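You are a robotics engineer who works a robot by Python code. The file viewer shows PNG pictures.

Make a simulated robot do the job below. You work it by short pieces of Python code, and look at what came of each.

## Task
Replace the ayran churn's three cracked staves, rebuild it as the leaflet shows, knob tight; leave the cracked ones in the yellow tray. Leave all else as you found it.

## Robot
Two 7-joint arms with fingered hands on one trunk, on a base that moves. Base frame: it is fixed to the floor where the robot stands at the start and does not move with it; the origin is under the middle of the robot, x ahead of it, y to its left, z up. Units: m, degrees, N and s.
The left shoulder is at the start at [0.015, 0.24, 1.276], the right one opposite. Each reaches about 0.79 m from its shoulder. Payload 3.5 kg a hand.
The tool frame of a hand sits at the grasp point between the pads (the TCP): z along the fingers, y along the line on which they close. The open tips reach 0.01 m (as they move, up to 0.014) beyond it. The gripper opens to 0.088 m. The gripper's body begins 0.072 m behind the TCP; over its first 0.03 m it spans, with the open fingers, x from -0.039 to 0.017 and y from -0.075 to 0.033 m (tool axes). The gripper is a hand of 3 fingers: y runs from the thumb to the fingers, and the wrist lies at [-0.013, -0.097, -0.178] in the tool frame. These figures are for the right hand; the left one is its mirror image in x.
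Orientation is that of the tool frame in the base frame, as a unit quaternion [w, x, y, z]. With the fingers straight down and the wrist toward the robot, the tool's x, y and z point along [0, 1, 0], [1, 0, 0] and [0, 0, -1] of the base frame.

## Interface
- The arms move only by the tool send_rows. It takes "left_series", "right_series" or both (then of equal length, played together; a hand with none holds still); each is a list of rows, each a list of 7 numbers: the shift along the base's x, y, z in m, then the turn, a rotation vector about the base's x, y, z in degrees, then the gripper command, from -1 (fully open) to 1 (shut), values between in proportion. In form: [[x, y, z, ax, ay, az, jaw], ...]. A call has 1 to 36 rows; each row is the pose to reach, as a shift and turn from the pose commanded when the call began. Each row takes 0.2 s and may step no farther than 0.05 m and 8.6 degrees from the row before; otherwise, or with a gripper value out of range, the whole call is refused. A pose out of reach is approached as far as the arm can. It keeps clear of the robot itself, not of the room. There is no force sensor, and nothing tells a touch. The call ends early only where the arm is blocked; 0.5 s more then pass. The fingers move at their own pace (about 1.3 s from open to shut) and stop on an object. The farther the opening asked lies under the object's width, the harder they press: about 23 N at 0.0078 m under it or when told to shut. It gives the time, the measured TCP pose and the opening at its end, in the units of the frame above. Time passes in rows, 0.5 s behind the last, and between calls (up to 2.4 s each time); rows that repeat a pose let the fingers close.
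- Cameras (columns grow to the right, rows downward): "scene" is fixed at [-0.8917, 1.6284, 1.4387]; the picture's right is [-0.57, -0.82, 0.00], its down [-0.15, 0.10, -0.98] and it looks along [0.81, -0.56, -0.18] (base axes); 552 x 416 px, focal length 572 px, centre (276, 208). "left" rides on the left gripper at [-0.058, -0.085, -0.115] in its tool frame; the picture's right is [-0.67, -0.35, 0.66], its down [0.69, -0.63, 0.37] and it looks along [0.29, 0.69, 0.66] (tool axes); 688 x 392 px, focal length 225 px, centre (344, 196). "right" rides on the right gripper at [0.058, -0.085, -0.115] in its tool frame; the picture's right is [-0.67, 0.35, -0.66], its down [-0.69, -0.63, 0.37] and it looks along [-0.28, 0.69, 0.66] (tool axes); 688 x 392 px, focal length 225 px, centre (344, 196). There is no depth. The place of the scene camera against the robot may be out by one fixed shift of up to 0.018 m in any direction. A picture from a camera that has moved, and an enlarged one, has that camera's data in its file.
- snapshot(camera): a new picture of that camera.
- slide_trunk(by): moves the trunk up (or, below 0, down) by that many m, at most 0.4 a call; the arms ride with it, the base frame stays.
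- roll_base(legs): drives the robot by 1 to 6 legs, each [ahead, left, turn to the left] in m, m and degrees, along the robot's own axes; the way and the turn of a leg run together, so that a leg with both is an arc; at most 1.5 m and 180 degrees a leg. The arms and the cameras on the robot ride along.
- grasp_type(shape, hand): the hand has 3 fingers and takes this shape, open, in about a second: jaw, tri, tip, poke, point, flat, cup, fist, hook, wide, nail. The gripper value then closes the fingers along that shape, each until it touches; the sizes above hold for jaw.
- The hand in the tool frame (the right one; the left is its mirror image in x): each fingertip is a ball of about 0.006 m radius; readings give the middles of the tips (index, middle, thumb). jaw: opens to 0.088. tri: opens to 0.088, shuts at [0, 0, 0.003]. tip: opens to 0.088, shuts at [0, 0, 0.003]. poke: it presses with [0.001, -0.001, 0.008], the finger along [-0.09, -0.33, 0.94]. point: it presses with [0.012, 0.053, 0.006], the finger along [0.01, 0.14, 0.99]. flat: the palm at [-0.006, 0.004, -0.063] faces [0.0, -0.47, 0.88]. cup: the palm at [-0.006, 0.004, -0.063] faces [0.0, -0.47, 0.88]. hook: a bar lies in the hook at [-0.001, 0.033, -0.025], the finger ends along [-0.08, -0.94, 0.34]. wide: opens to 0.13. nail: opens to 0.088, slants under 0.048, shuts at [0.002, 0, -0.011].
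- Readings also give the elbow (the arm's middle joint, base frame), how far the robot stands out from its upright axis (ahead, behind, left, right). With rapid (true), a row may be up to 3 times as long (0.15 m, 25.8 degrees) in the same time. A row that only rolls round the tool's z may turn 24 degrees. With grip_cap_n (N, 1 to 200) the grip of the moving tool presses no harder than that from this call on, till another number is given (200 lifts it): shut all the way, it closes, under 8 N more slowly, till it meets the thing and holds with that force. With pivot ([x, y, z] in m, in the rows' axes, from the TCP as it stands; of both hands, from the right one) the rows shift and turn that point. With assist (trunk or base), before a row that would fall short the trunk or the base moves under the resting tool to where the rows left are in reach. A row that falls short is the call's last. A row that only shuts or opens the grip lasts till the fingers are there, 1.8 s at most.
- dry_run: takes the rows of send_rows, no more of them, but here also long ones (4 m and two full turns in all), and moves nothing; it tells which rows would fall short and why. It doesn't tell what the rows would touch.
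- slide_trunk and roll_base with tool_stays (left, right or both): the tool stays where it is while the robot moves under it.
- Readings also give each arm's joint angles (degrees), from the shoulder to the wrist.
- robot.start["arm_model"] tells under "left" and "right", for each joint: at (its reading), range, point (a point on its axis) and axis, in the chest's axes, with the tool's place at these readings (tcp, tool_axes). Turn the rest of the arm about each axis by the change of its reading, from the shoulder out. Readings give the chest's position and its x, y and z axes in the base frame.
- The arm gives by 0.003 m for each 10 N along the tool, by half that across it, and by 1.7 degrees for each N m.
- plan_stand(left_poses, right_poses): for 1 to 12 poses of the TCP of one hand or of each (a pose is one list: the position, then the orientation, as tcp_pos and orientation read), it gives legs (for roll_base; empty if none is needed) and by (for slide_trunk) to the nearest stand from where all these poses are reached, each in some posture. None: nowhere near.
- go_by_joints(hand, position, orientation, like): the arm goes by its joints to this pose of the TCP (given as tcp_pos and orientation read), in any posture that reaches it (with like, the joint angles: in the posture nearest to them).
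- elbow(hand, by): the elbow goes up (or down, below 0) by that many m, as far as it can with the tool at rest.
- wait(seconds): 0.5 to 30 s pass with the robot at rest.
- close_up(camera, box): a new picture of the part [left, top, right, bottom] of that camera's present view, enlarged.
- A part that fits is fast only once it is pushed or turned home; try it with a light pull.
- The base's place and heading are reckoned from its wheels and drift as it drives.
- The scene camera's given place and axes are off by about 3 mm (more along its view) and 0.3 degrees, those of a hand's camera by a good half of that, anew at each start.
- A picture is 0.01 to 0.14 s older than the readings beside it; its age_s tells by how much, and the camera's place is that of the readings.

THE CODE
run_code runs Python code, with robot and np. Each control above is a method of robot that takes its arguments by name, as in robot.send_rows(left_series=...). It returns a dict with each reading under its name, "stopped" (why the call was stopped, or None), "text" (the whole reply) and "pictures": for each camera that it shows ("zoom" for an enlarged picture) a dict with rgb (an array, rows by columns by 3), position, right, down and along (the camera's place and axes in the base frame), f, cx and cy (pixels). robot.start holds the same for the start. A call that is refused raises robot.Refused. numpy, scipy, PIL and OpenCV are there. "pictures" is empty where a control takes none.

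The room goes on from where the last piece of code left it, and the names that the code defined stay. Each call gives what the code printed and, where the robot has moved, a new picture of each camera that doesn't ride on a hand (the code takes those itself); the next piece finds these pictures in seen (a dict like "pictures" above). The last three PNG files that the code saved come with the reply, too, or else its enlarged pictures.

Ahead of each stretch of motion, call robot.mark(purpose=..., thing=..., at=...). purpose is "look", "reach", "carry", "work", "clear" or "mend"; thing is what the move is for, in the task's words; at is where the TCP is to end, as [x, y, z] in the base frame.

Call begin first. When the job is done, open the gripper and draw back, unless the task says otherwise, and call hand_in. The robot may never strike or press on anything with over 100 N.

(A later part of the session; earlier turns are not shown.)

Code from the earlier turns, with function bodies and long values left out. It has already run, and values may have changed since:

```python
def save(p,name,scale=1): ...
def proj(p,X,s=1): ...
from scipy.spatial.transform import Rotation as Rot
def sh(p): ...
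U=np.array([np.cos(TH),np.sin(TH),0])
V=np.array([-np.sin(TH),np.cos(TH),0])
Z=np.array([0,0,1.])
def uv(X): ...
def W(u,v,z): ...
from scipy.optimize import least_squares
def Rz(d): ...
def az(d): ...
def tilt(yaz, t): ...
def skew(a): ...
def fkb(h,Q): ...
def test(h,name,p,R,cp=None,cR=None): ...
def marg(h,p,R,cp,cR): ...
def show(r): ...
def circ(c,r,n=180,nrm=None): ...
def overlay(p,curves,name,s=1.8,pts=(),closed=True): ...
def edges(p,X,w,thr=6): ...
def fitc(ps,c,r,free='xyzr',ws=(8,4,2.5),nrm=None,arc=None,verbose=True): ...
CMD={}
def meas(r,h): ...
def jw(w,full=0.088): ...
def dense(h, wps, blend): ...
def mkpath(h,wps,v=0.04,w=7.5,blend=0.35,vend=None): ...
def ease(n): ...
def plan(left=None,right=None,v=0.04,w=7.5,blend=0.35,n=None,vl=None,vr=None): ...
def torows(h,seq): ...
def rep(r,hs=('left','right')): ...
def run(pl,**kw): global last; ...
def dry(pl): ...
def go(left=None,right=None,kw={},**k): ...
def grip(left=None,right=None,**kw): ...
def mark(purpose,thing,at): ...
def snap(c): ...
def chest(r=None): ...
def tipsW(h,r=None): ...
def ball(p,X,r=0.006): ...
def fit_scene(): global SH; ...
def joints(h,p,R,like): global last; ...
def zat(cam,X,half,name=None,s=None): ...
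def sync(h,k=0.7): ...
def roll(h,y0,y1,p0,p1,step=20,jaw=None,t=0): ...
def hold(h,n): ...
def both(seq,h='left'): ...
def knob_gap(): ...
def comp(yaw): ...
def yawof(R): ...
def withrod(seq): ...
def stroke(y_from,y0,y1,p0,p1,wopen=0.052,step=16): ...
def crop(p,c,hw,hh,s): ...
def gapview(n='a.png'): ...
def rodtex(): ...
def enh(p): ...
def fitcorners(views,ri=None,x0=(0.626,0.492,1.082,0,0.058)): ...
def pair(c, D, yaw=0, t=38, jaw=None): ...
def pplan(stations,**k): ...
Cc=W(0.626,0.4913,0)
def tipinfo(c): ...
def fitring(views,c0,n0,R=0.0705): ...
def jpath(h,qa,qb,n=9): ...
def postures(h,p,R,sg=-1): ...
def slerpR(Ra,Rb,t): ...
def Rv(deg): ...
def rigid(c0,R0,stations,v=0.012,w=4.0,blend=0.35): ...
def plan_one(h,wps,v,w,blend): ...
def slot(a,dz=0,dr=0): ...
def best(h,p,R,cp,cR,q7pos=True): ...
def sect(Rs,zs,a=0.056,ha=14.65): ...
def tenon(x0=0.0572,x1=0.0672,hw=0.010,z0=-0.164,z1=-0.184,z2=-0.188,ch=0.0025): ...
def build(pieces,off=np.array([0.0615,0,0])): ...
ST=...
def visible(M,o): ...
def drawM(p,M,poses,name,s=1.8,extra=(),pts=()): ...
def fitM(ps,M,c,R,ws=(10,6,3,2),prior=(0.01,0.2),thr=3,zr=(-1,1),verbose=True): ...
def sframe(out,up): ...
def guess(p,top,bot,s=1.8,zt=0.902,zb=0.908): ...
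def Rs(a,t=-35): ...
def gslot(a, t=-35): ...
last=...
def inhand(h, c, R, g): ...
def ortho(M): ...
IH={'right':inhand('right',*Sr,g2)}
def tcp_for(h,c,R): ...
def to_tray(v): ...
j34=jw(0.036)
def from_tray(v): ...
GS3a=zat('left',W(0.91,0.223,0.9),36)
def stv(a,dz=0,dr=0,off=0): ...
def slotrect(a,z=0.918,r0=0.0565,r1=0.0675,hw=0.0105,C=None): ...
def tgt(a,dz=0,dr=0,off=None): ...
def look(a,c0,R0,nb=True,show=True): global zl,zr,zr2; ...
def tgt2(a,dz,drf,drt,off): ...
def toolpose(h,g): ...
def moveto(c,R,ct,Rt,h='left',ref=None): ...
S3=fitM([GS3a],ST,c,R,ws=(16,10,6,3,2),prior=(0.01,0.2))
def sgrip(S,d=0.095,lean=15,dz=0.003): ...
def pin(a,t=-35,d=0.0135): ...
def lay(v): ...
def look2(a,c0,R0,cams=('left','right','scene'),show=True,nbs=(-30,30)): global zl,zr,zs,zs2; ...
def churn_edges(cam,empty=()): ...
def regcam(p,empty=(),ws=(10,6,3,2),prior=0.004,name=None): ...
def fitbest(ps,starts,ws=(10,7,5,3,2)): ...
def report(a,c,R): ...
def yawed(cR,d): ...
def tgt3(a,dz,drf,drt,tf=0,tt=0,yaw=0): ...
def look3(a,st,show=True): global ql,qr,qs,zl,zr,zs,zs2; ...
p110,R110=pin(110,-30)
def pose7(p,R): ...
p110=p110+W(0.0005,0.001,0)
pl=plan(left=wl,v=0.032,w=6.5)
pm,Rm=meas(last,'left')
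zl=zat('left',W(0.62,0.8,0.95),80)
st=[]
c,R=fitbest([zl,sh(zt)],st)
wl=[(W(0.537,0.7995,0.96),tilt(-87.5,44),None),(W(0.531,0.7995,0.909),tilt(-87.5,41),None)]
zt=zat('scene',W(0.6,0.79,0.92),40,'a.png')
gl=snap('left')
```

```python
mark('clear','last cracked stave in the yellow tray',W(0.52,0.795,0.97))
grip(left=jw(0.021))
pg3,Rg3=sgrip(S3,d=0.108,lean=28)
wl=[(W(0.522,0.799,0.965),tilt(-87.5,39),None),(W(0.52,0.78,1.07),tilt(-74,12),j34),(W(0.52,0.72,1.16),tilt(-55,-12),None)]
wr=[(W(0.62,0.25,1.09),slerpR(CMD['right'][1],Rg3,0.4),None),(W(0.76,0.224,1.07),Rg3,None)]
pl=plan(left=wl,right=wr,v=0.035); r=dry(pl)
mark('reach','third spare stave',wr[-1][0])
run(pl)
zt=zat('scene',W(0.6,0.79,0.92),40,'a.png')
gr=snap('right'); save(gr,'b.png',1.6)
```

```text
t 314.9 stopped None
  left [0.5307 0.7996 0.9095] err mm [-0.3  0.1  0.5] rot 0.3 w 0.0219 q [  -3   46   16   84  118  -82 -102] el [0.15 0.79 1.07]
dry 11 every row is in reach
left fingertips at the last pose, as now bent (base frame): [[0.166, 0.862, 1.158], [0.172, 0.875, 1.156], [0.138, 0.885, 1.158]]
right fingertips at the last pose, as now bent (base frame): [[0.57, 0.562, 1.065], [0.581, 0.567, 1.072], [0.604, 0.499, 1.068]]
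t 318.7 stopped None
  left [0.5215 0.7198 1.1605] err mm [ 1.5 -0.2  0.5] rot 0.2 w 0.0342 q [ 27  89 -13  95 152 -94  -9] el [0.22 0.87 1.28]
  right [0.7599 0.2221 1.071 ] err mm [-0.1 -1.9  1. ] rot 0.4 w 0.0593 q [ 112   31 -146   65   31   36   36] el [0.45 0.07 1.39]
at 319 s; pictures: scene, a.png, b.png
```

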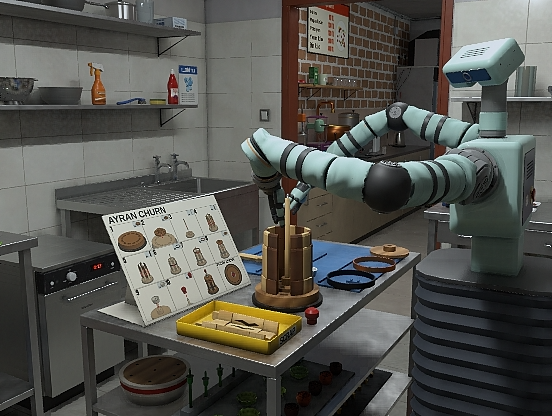

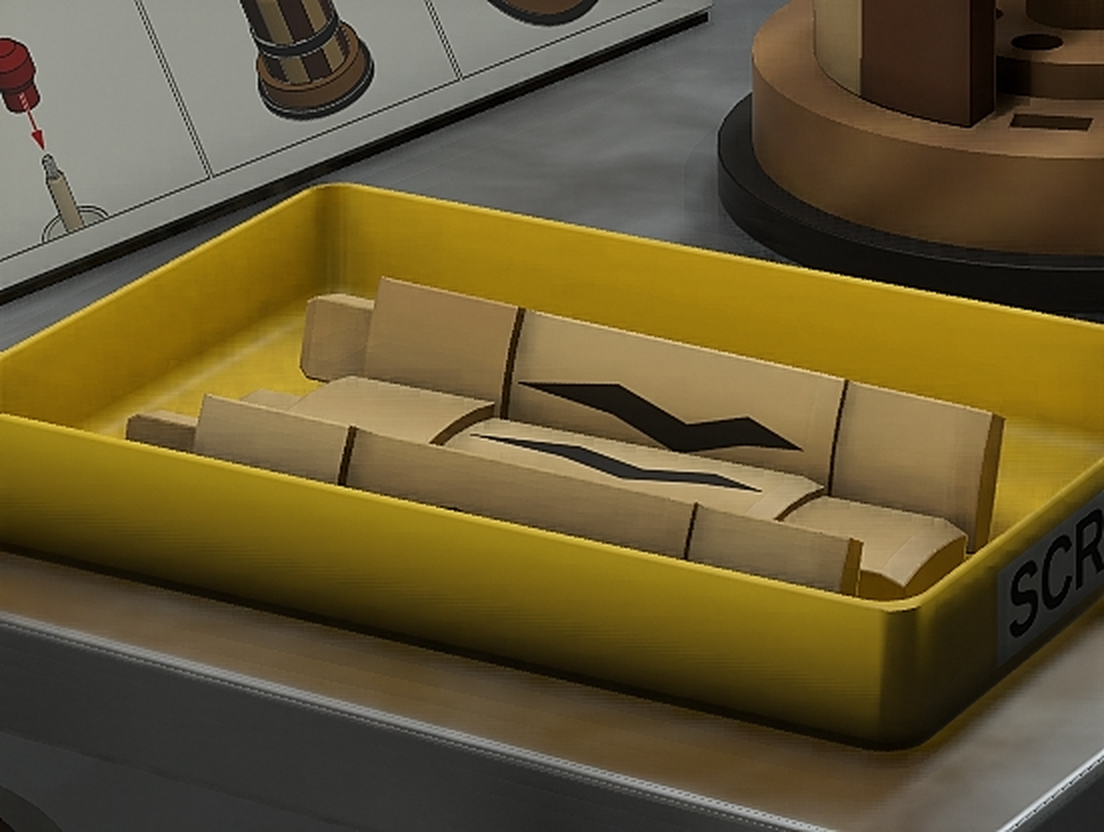

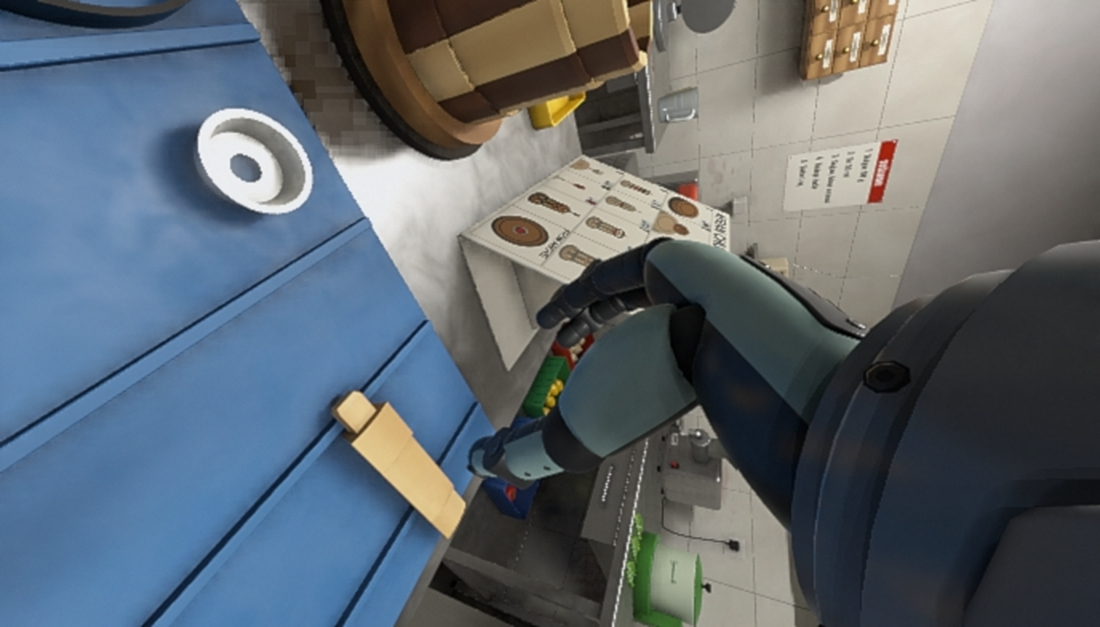

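```python
print(uv(np.array(last['chest position'])))
mark('reach','third spare stave',CMD['right'][0])
last=robot.slide_trunk(by=-0.13,tool_stays='both'); rep(last); print(last['text'].split('time:')[0])
print(uv(np.array(last['chest position'])),last['chest axes'],last['stands out'],last['trunk travel left (down, up)'])
```

```text
[0.1036 0.3349 1.2694]
t 320.9 stopped None
  left [0.5203 0.7198 1.1614] err mm [ 0.3 -0.2  1.4] rot 0.4 w 0.0342 q [  33   95   -2   94  164 -108    4] el [0.24 0.86 1.22]
  right [0.7605 0.222  1.0708] err mm [ 0.5 -2.   0.8] rot 0.4 w 0.0593 q [ 130   39 -147   74   21   38   47] el [0.44 0.06 1.36]

[0.1259 0.3344 1.1777] [[0.8978, 0.4266, -0.1092], [-0.4293, 0.9032, -0.0012], [0.0981, 0.048, 0.994]] [0.658, 0.25, 0.592, 0.339] [-0.253, 0.202]
at 321 s; pictures: scene
```

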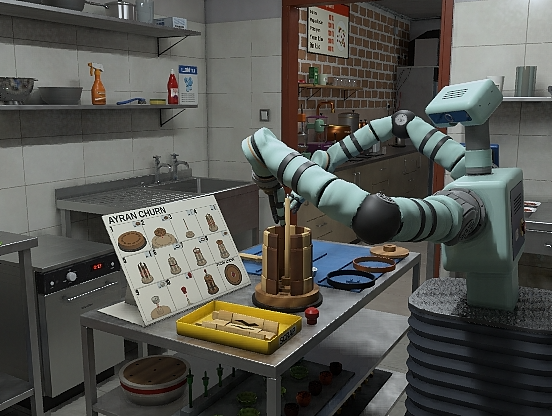

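```python
print(last['text'][:300]); print(last['stopped'])
zr=zat('right',S3[0]-0.09*S3[1][:,2],55)
S3b=fitM([zr,GS3a],ST,*S3,ws=(10,6,3,2)); drawM(zr,ST,[S3b],'a.png',1.6)
for d,lean in ((0.108,20),(0.108,28),(0.112,38),(0.112,45)):
    pg3,Rg3=sgrip(S3b,d=d,lean=lean); print(d,lean,uv(pg3))
    r=robot.dry_run(right_series=torows('right',plan(right=[(pg3-0.06*Rg3[:,2],Rg3,None),(pg3,Rg3,None)],v=0.02)['right'])); print(r['text'].split('\n')[0])
```

```text
time: 320.9
left_tcp_pos: [0.1552, 0.8745, 1.1614]
left_orientation: [0.055, 0.858, 0.502, -0.092]
left_width: 0.0342
left_shape: jaw
left_fingertips: [[-0.0057, 0.024, 0.004], [0.0089, 0.0245, 0.0024], [-0.0002, -0.0241, 0.0019]]
left_joint angles: [33.0, 94.9, -1.9, 93.7, 164.1, -108.3, 4.3]
left_
None
  top [0.9964 0.2228 0.9009] up [ 1.    -0.013  0.017] out [-0.017 -0.02   1.   ] inl 586/645
0.108 20 [0.8885 0.2242 0.902 ]
right hand would fall short: row 7, 8, 9, 10, 11, 12 (row 7: the arm is stretched; short by 0.021 m and 1.0 degrees; the last pose is in reach with the trunk moved by -0.15 m; with assist the robot looks for a place from which the rows are in reach)
0.108 28 [0.8885 0.2242 0.902 ]
right hand would fall short: row 8, 9, 10, 11, 12 (row 8: the arm is stretched; short by 0.011 m and 0.0 degrees; the last pose is in reach with the trunk moved by -0.2 m; with assist the robot looks for a place from which the rows are in reach)
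0.112 38 [0.8845 0.2242 0.902 ]
right hand would fall short: row 11, 12 (row 11: the arm is stretched; short by 0.021 m and 0.0 degrees; the last pose is in reach with the trunk moved by -0.15 m; with assist the robot looks for a place from which the rows are in reach)
0.112 45 [0.8845 0.2242 0.902 ]
right hand would fall short: row 12 (row 12: the arm is stretched; short by 0.012 m and 0.0 degrees; the last pose is in reach with the trunk moved by -0.1 m; with assist the robot looks for a place from which the rows are in reach)
at 321 s; pictures: scene, a.png
```

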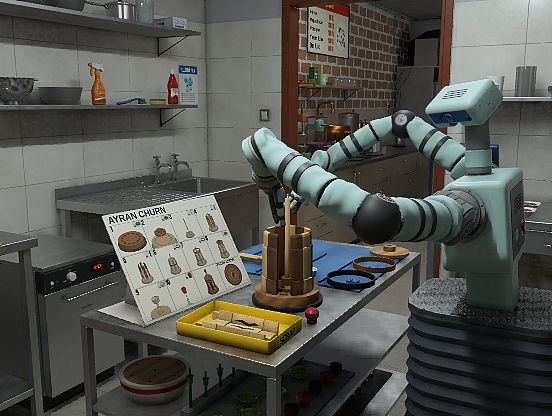

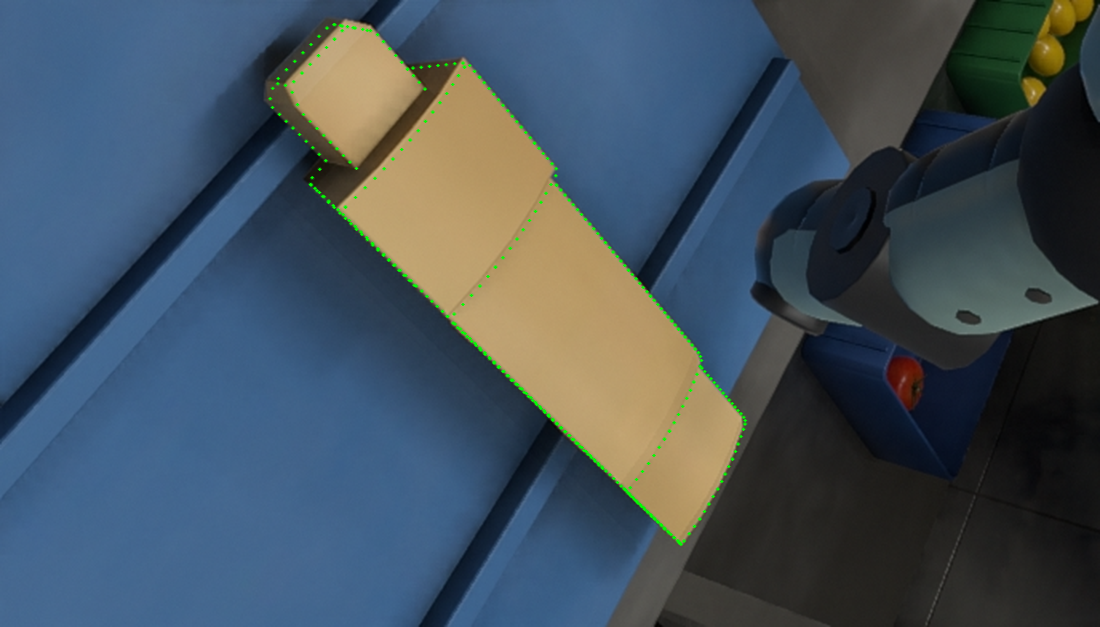

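```python
pg3,Rg3=sgrip(S3b,d=0.110,lean=30)
pl=plan(left=[(W(0.53,0.66,1.19),tilt(-30,-32),None)],right=[(W(0.815,0.224,1.01),Rg3,None)],v=0.03,w=6.5); r=dry(pl)
mark('reach','third spare stave',W(0.815,0.224,1.01))
run(pl)
last=robot.slide_trunk(by=-0.17,tool_stays='both'); rep(last); print(last['text'].split('time:')[0])
print(uv(np.array(last['chest position'])),last['chest axes'],last['stands out'],last['trunk travel left (down, up)'])
r=dry(plan(right=[(pg3-0.05*Rg3[:,2],Rg3,None),(pg3,Rg3,None)],v=0.02))
```

```text
dry 6 every row is in reach
left fingertips at the last pose, as now bent (base frame): [[0.214, 0.818, 1.19], [0.215, 0.83, 1.183], [0.166, 0.827, 1.189]]
right fingertips at the last pose, as now bent (base frame): [[0.62, 0.586, 1.006], [0.631, 0.591, 1.013], [0.654, 0.523, 1.007]]
t 323.2 stopped None
  left [0.5312 0.6603 1.1897] err mm [ 1.2  0.3 -0.3] rot 0.4 w 0.0342 q [ 34  97  -2  99 162 -92  31] el [0.24 0.86 1.23]
  right [0.8157 0.2221 1.0104] err mm [ 0.7 -1.9  0.4] rot 0.2 w 0.0593 q [ 111   37 -129   55    0   39   55] el [0.47 0.04 1.27]
t 324.7 stopped None
  left [0.5302 0.6598 1.1916] err mm [ 0.2 -0.2  1.6] rot 0.2 w 0.0342 q [  43   92    8   96  165 -109   50] el [0.28 0.86 1.16]
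  right [0.8159 0.2229 1.0103] err mm [ 0.9 -1.1  0.3] rot 0.2 w 0.0593 q [ 124   43 -132   64   -2   39   60] el [0.47 0.03 1.26]

[0.147  0.3337 1.1207] [[0.8892, 0.4224, -0.1759], [-0.4293, 0.9032, -0.0011], [0.1584, 0.0765, 0.9844]] [0.714, 0.25, 0.59, 0.366] [-0.2, 0.255]
dry 8 right hand would fall short: row 7, 8 (row 7: the arm is stretched; short by 0.016 m and 0.0 degrees; the last pose is in reach with the trunk moved by -0.15 m; with assist the robot looks for a place from which the rows are in reach)
right fingertips at the last pose, as now bent (base frame): [[0.684, 0.617, 0.898], [0.695, 0.622, 0.905], [0.718, 0.555, 0.899]]
at 325 s; pictures: scene
```

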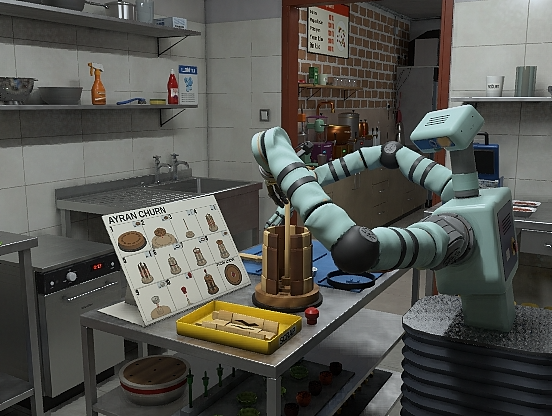

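```python
mark('reach','third spare stave',CMD['right'][0])
last=robot.slide_trunk(by=-0.12,tool_stays='right'); 
CMD['left']=meas(last,'left'); rep(last); print(last['text'].split('time:')[0])
print(uv(np.array(last['chest position'])),last['chest axes'],last['stands out'],last['trunk travel left (down, up)'])
r=dry(plan(right=[(pg3-0.05*Rg3[:,2],Rg3,None),(pg3,Rg3,None)],v=0.02))
gl=snap('left'); save(gl,'b.png',1.6)
zs=zat('scene',W(0.4,0.45,1.0),110,'a.png')
```

```text
t 327.2 stopped None
  left [0.5817 0.6591 1.0006] err mm [0. 0. 0.] rot 0.0 w 0.0342 q [  47   80   20   99  164 -125   67] el [0.37 0.85 0.95]
  right [0.8158 0.2232 1.0103] err mm [ 0.8 -0.8  0.3] rot 0.3 w 0.0593 q [ 158   51 -142   74   -8   47   71] el [0.46 0.02 1.21]

[0.2028 0.333  0.9862] [[0.8423, 0.3999, -0.3612], [-0.4293, 0.9032, -0.0011], [0.3258, 0.156, 0.9325]] [0.714, 0.25, 0.588, 0.378] [-0.08, 0.375]
dry 8 every row is in reach
right fingertips at the last pose, as now bent (base frame): [[0.684, 0.617, 0.898], [0.695, 0.622, 0.905], [0.718, 0.555, 0.899]]
at 327 s; pictures: scene, b.png, a.png
```

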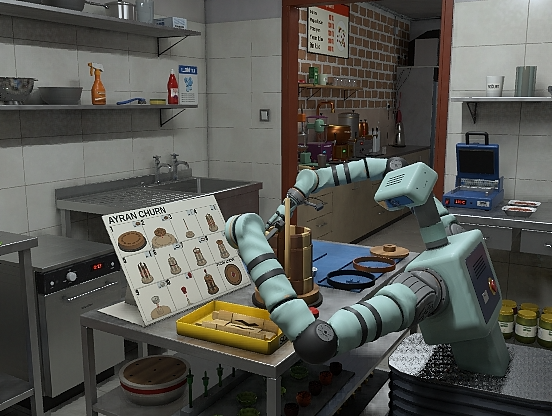

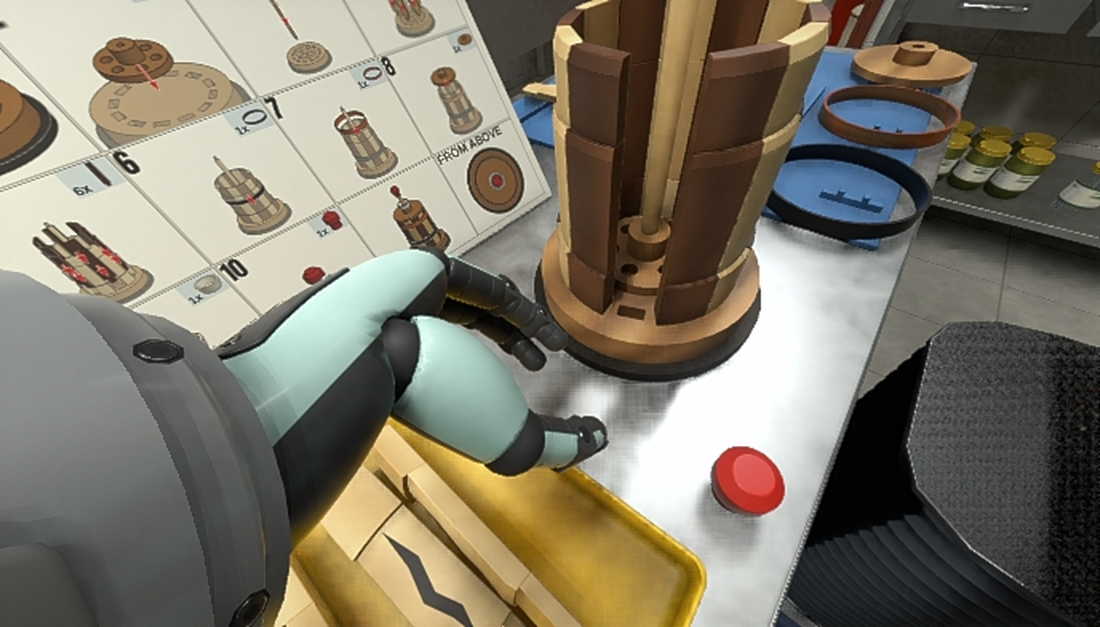

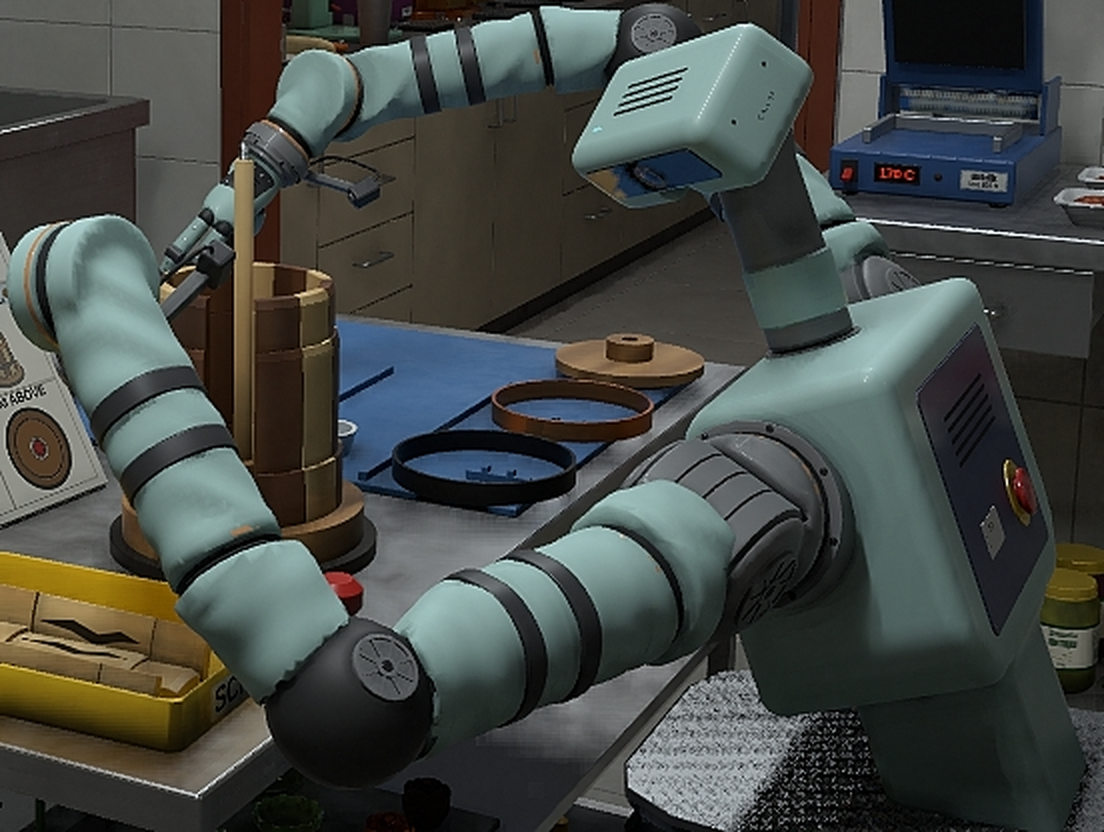

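```python
pre=pg3-0.035*Rg3[:,2]
mark('reach','third spare stave',pre)
go(right=[(pre,Rg3,None)],v=0.025); rep(last)
zr=zat('right',S3[0]-0.09*S3[1][:,2],120)
S3c=fitM([zr,GS3a],ST,*S3b,ws=(10,6,3,2)); S3r=fitM([zr],ST,*S3c,ws=(6,3,2),prior=(0.002,0.02))
pg3,Rg3=sgrip(S3c,d=0.110,lean=30); print(uv(pg3))
drawM(zr,ST,[S3c],'a.png',1.6,pts=[pg3])
```

```text
t 328.7 stopped None
  right [0.8692 0.2226 0.9336] err mm [ 0.8 -1.3  1.6] rot 0.3 w 0.0593 q [ 138   49 -126   63  -21   46   73] el [0.52 0.02 1.14]
t 328.7 stopped None
  left [0.5821 0.6593 1.0001] err mm [ 0.4  0.1 -0.5] rot 0.0 w 0.0342 q [  47   80   20   99  164 -125   67] el [0.37 0.85 0.95]
  right [0.8692 0.2226 0.9336] err mm [ 0.8 -1.3  1.6] rot 0.3 w 0.0593 q [ 138   49 -126   63  -21   46   73] el [0.52 0.02 1.14]
  top [0.9965 0.2228 0.901 ] up [ 1.    -0.014  0.016] out [-0.017 -0.022  1.   ] inl 493/613
  top [0.9931 0.2206 0.9027] up [ 1.    -0.014  0.011] out [-0.011 -0.005  1.   ] inl 309/346
[0.8865 0.2243 0.9022]
at 329 s; pictures: scene, a.png
```

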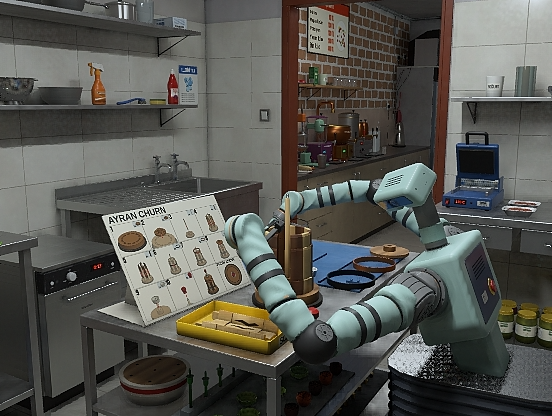

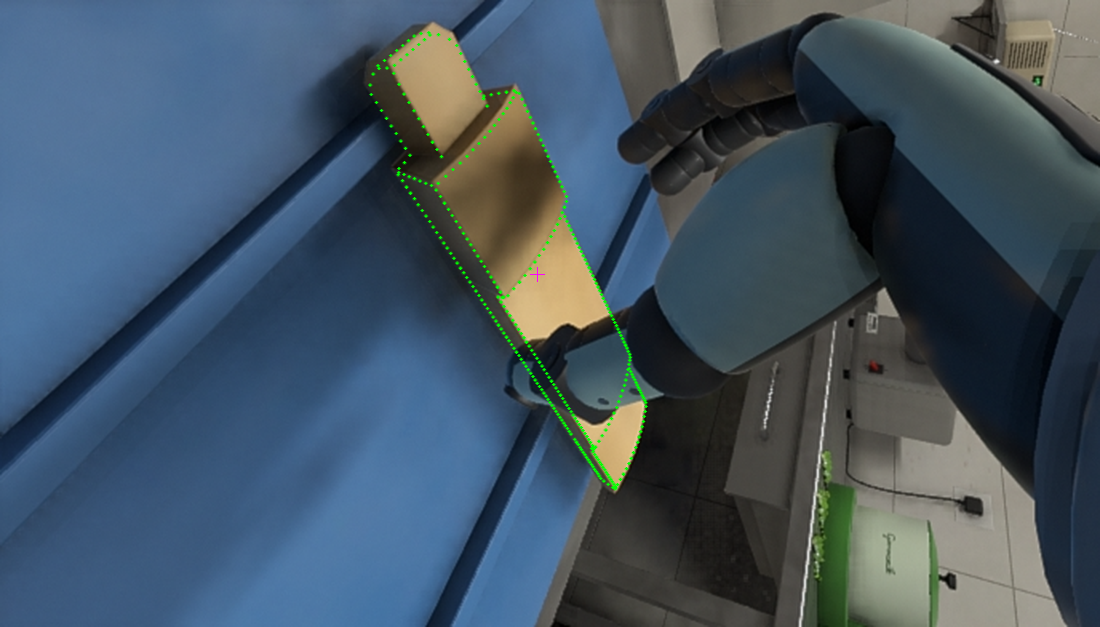

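```python
pg3,Rg3=sgrip(S3c,d=0.109,lean=30,dz=0.0005); pg3=pg3+0.0005*V
mark('reach','third spare stave',pg3)
go(right=[(pg3,Rg3,None)],v=0.014)
grip(right=1.0)
assert 0.02<last['right_width']<0.04
up1=W(0.80,0.224,1.0)
mark('carry','third spare stave',up1)
go(right=[(pg3+0.035*Z-0.005*U,Rg3,None),(up1,Rg3,None)],v=0.022)
pm,Rm=meas(last,'right'); c0=S3c[0]+(pm-pg3)
zr=zat('right',c0-0.09*S3[1][:,2],170)
S3d=fitM([zr],ST,c0,S3c[1],ws=(14,10,6,3,2),prior=(0.002,0.03))
IH['right']=inhand('right',*S3d,zr); print(IH['right']); drawM(zr,ST,[S3d],'a.png',1.6)
rep(last)
```

```text
t 329.7 stopped None
  right [0.8879 0.2235 0.8991] err mm [ 0.4 -1.2 -0.6] rot 0.3 w 0.0593 q [ 132   46 -123   56  -21   47   69] el [0.53 0.03 1.11]
t 331.4 stopped None
  right [0.8883 0.2237 0.8999] err mm [ 0.8 -1.1  0.2] rot 0.1 w 0.0282 q [ 132   46 -123   56  -21   47   69] el [0.53 0.03 1.11]
t 333.7 stopped None
  right [0.8001 0.2232 0.9983] err mm [ 0.1 -0.8 -1.7] rot 0.2 w 0.01 q [ 150   60 -124   81  -35   45   89] el [ 0.47 -0.02  1.18]
  top [0.915  0.2186 1.003 ] up [ 0.991 -0.107  0.076] out [-0.1   -0.241  0.965] inl 136/213
(array([-0.1011, -0.0031,  0.0558]), array([[-0.4142,  0.1795, -0.8923],
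       [-0.22  , -0.971 , -0.0932],
       [-0.8832,  0.1577,  0.4417]]))
t 333.7 stopped None
  left [0.5817 0.6598 0.999 ] err mm [-0.   0.7 -1.6] rot 0.2 w 0.0342 q [  47   80   20   99  164 -125   67] el [0.36 0.85 0.95]
  right [0.8001 0.2232 0.9983] err mm [ 0.1 -0.8 -1.7] rot 0.2 w 0.01 q [ 150   60 -124   81  -35   45   89] el [ 0.47 -0.02  1.18]
at 334 s; pictures: scene, a.png
```

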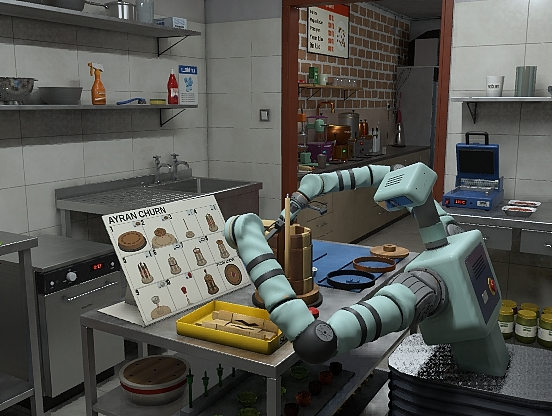

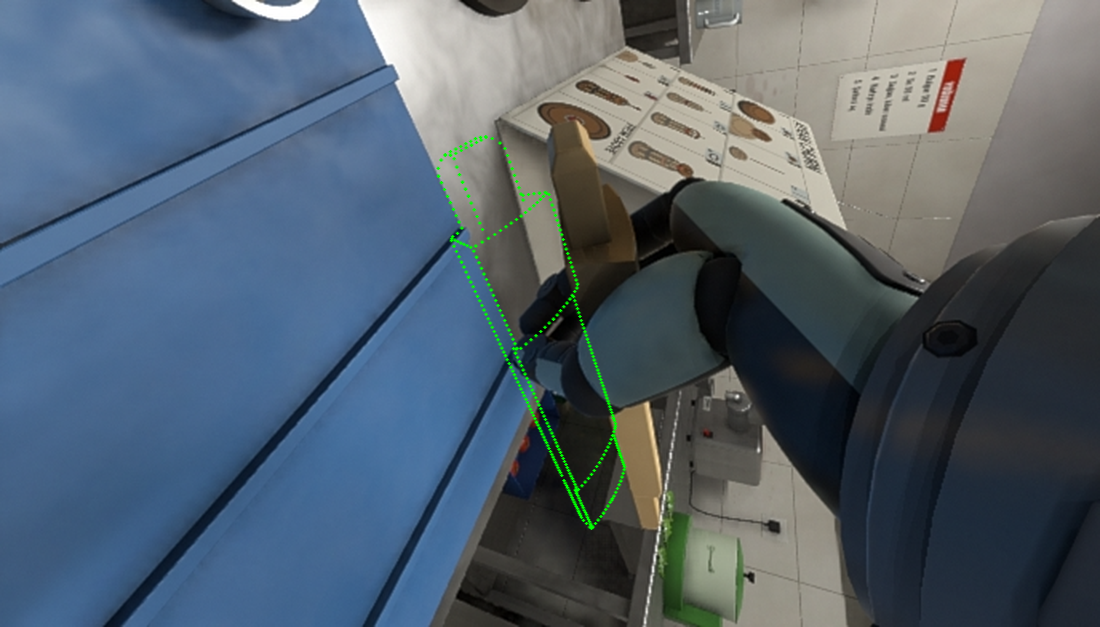

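```python
gr=snap('right'); save(gr,'a.png',1.8)
zs=zat('scene',W(0.80,0.224,1.02),40,'b.png')
zl=zat('left',W(0.80,0.224,1.02),60,'c.png')
print(last['right_fingertips'])
```

```text
[[0.005, 0.004, 0.0006], [-0.0088, 0.0053, 0.0007], [-0.0004, -0.0082, 0.0]]
at 334 s; pictures: a.png, b.png, c.png
```

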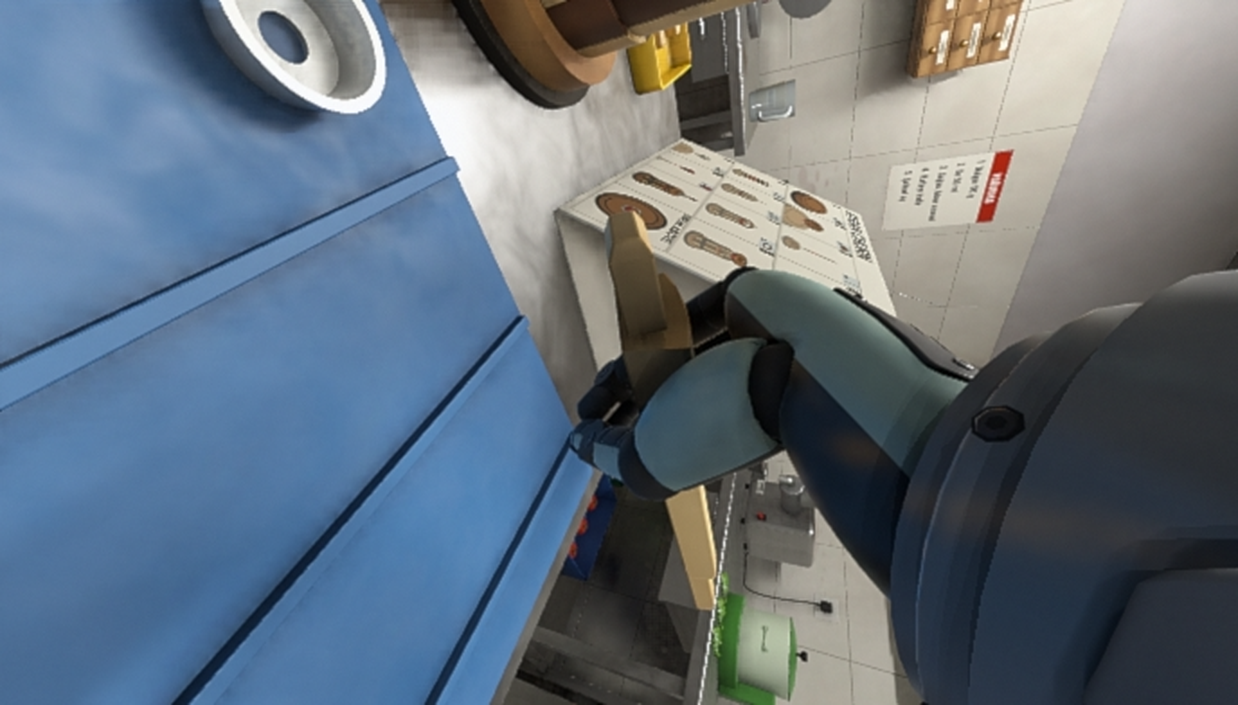

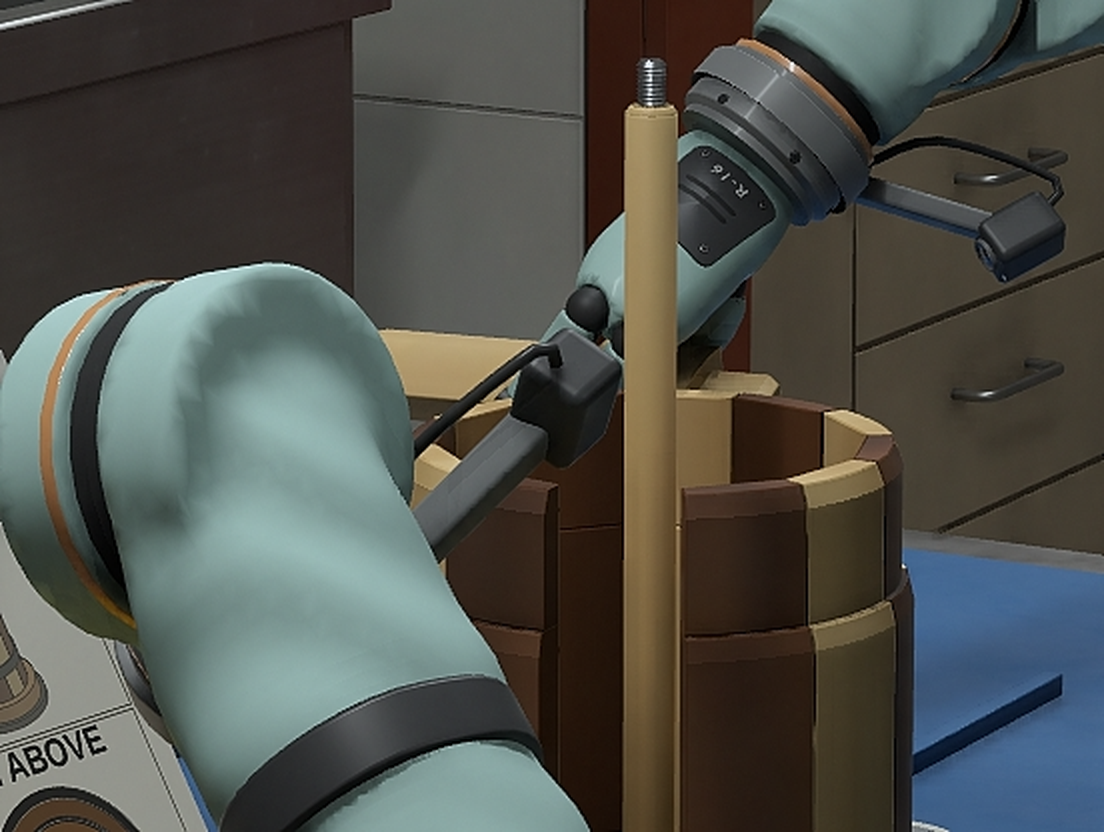

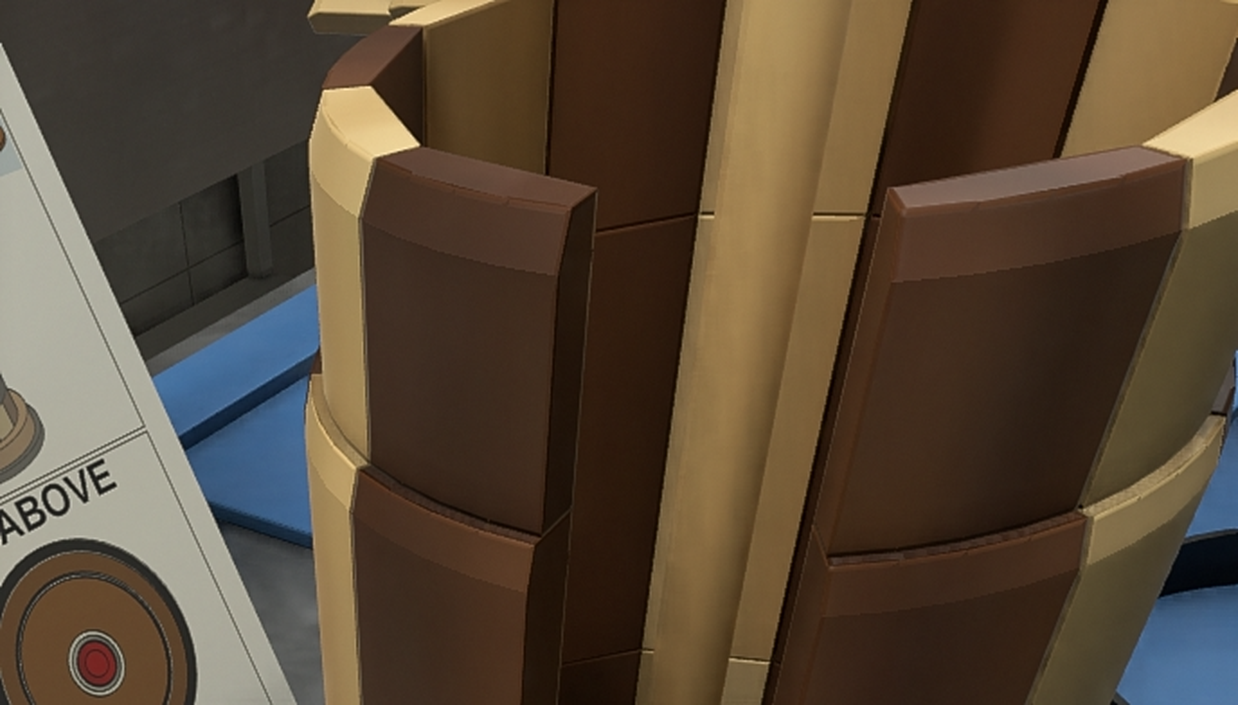

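```python
zr=zat('right',W(0.80,0.224,1.02),125)
zs=zat('scene',W(0.80,0.224,1.02),40); zl=zat('left',W(0.86,0.224,1.04),60)
pm,Rm=meas(last,'right')
st=[]
for dz in (0.018,0.028):
    for pit in (4,10,16):
        for roll_ in (-30,-10,10,30):
            up=U*np.cos(np.radians(pit))+Z*np.sin(np.radians(pit))
            R=Rot.from_rotvec(np.radians(roll_)*up).as_matrix()@sframe(Z,up)
            st.append((pm+dz*Z+0.109*up,R))
c,R=fitbest([zr,sh(zs)],st,ws=(16,10,6,3,2))
print(inhand('right',c,R,zr))
drawM(zr,ST,[(c,R)],'a.png',1.8); drawM(sh(zs),ST,[(c,R)],'b.png',2); drawM(zl,ST,[(c,R)],'c.png',1.6)
```

```text
top [0.9092 0.2012 1.035 ] up [ 0.988 -0.141  0.064] out [0.013 0.488 0.873] inl 273/437
(array([-0.1129, -0.0198,  0.0252]), array([[-0.4476, -0.1344, -0.8841],
       [ 0.5085, -0.8514, -0.1281],
       [-0.7356, -0.5069,  0.4495]]))
at 334 s; pictures: a.png, b.png, c.png
```

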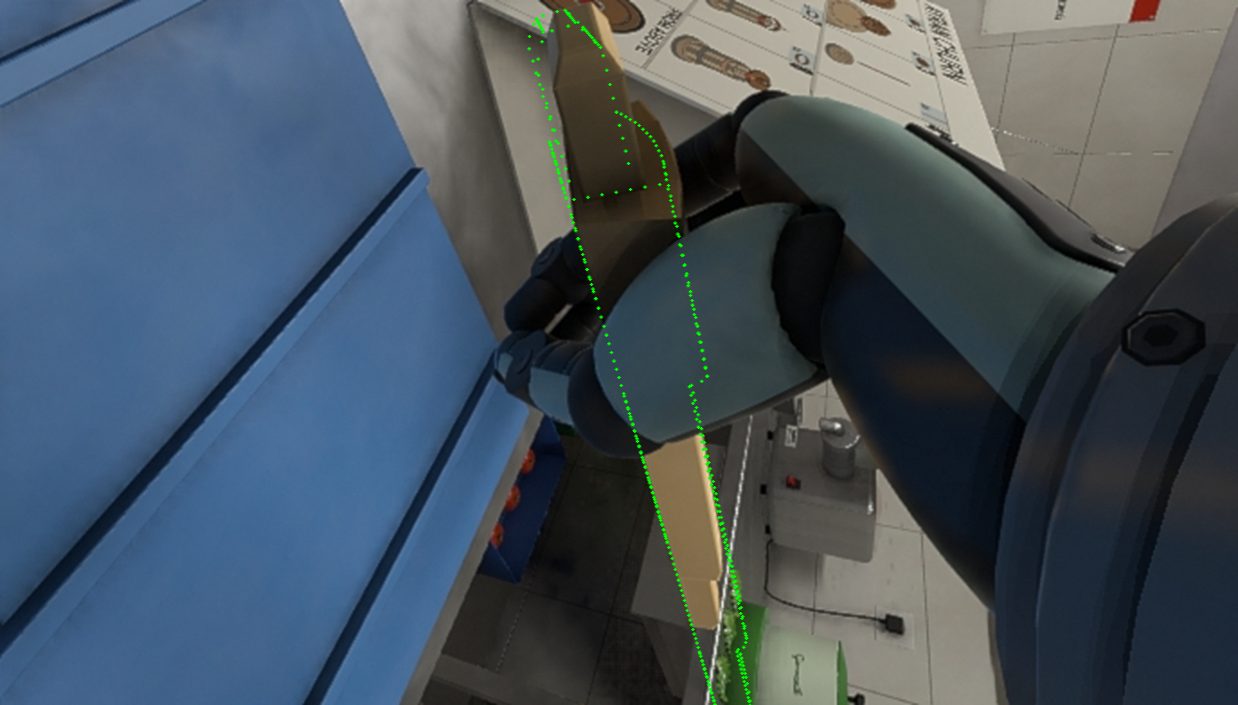

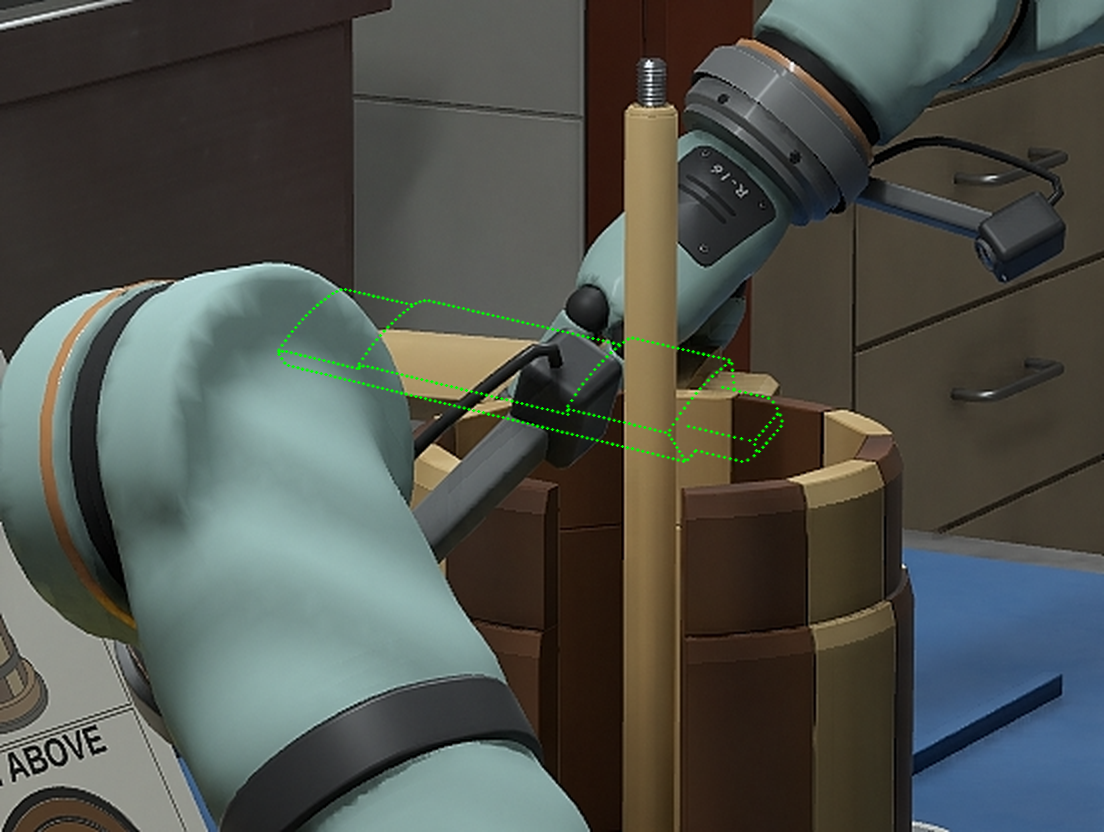

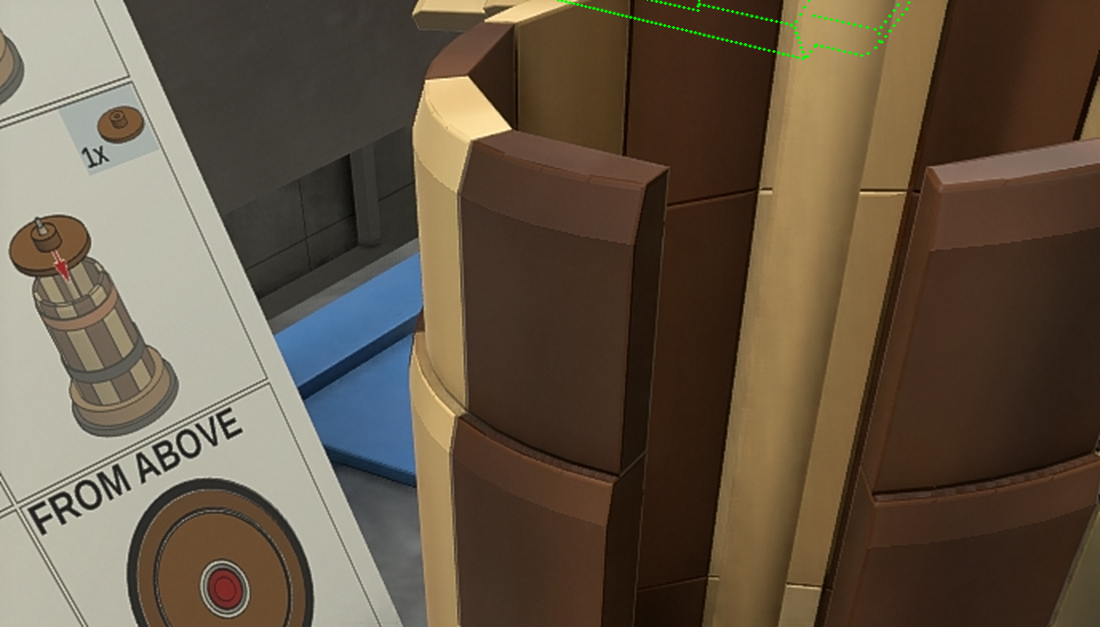

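```python
def fitpts(obs,c,R):
    def f(x):
        RR=Rot.from_rotvec(x[3:]).as_matrix()@R
        return np.concatenate([(proj(p,c+x[:3]+RR@np.array(P),s)-np.array(q))*w for p,s,P,q,w in obs])
    s=least_squares(f,np.zeros(6),x_scale=[1e-3]*3+[1e-2]*3); print(s.fun.round(1))
    return c+s.x[:3],Rot.from_rotvec(s.x[3:]).as_matrix()@R
obs=[(zr,1.8,(-0.0055,0.015,0),(698,628),1),(zr,1.8,(0.002,0.017,0),(718,627),1),(zr,1.8,(0.0055,0.018,-0.036),(722,580),1),
     (zr,1.8,(0.0095,0.019,-0.165),(683,218),1),(zr,1.8,(0.0095,-0.019,-0.165),(640,100),1),(zr,1.8,(-0.0055,0.015,-0.165),(574,222),0.5),
     (sh(zs),2,(0.003,0,-0.189),(772,385),0.5),(zl,1.6,(0.0,-0.016,0),(415,14),0.5)]
c,R=fitpts(obs,c,R); print(uv(c),uv(R[:,2]),uv(R[:,0]))
c,R=fitM([zr,sh(zs)],ST,c,R,ws=(5,3,2),prior=(0.002,0.02))
print(inhand('right',c,R,zr))
drawM(zr,ST,[(c,R)],'a.png',1.8); drawM(sh(zs),ST,[(c,R)],'b.png',2)
print([(R.T@(t-c)*1000).round(1) for t in tipsW('right')])
```

```text
[-3.4 -2.8  2.1  1.2  1.   1.3  0.1  0.5  0.9 -0.3  3.5  1.3  2.3  9.9
  3.  -0.2]
[0.912  0.2252 1.0241] [ 0.9995  0.0168 -0.0255] [0.0166 0.4016 0.9157]
  top [0.9098 0.223  1.0249] up [ 1.     0.015 -0.024] out [0.016 0.395 0.919] inl 321/454
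(array([-0.1077,  0.0018,  0.0344]), array([[-0.4755, -0.2423, -0.8457],
       [ 0.4162, -0.9088,  0.0263],
       [-0.775 , -0.3395,  0.5331]]))
[array([ -27.3,  -18.3, -112.8]), array([ -20.3,  -16.2, -101. ]), array([ -29.3,   -5.7, -108.8])]
at 334 s; pictures: a.png, b.png
```

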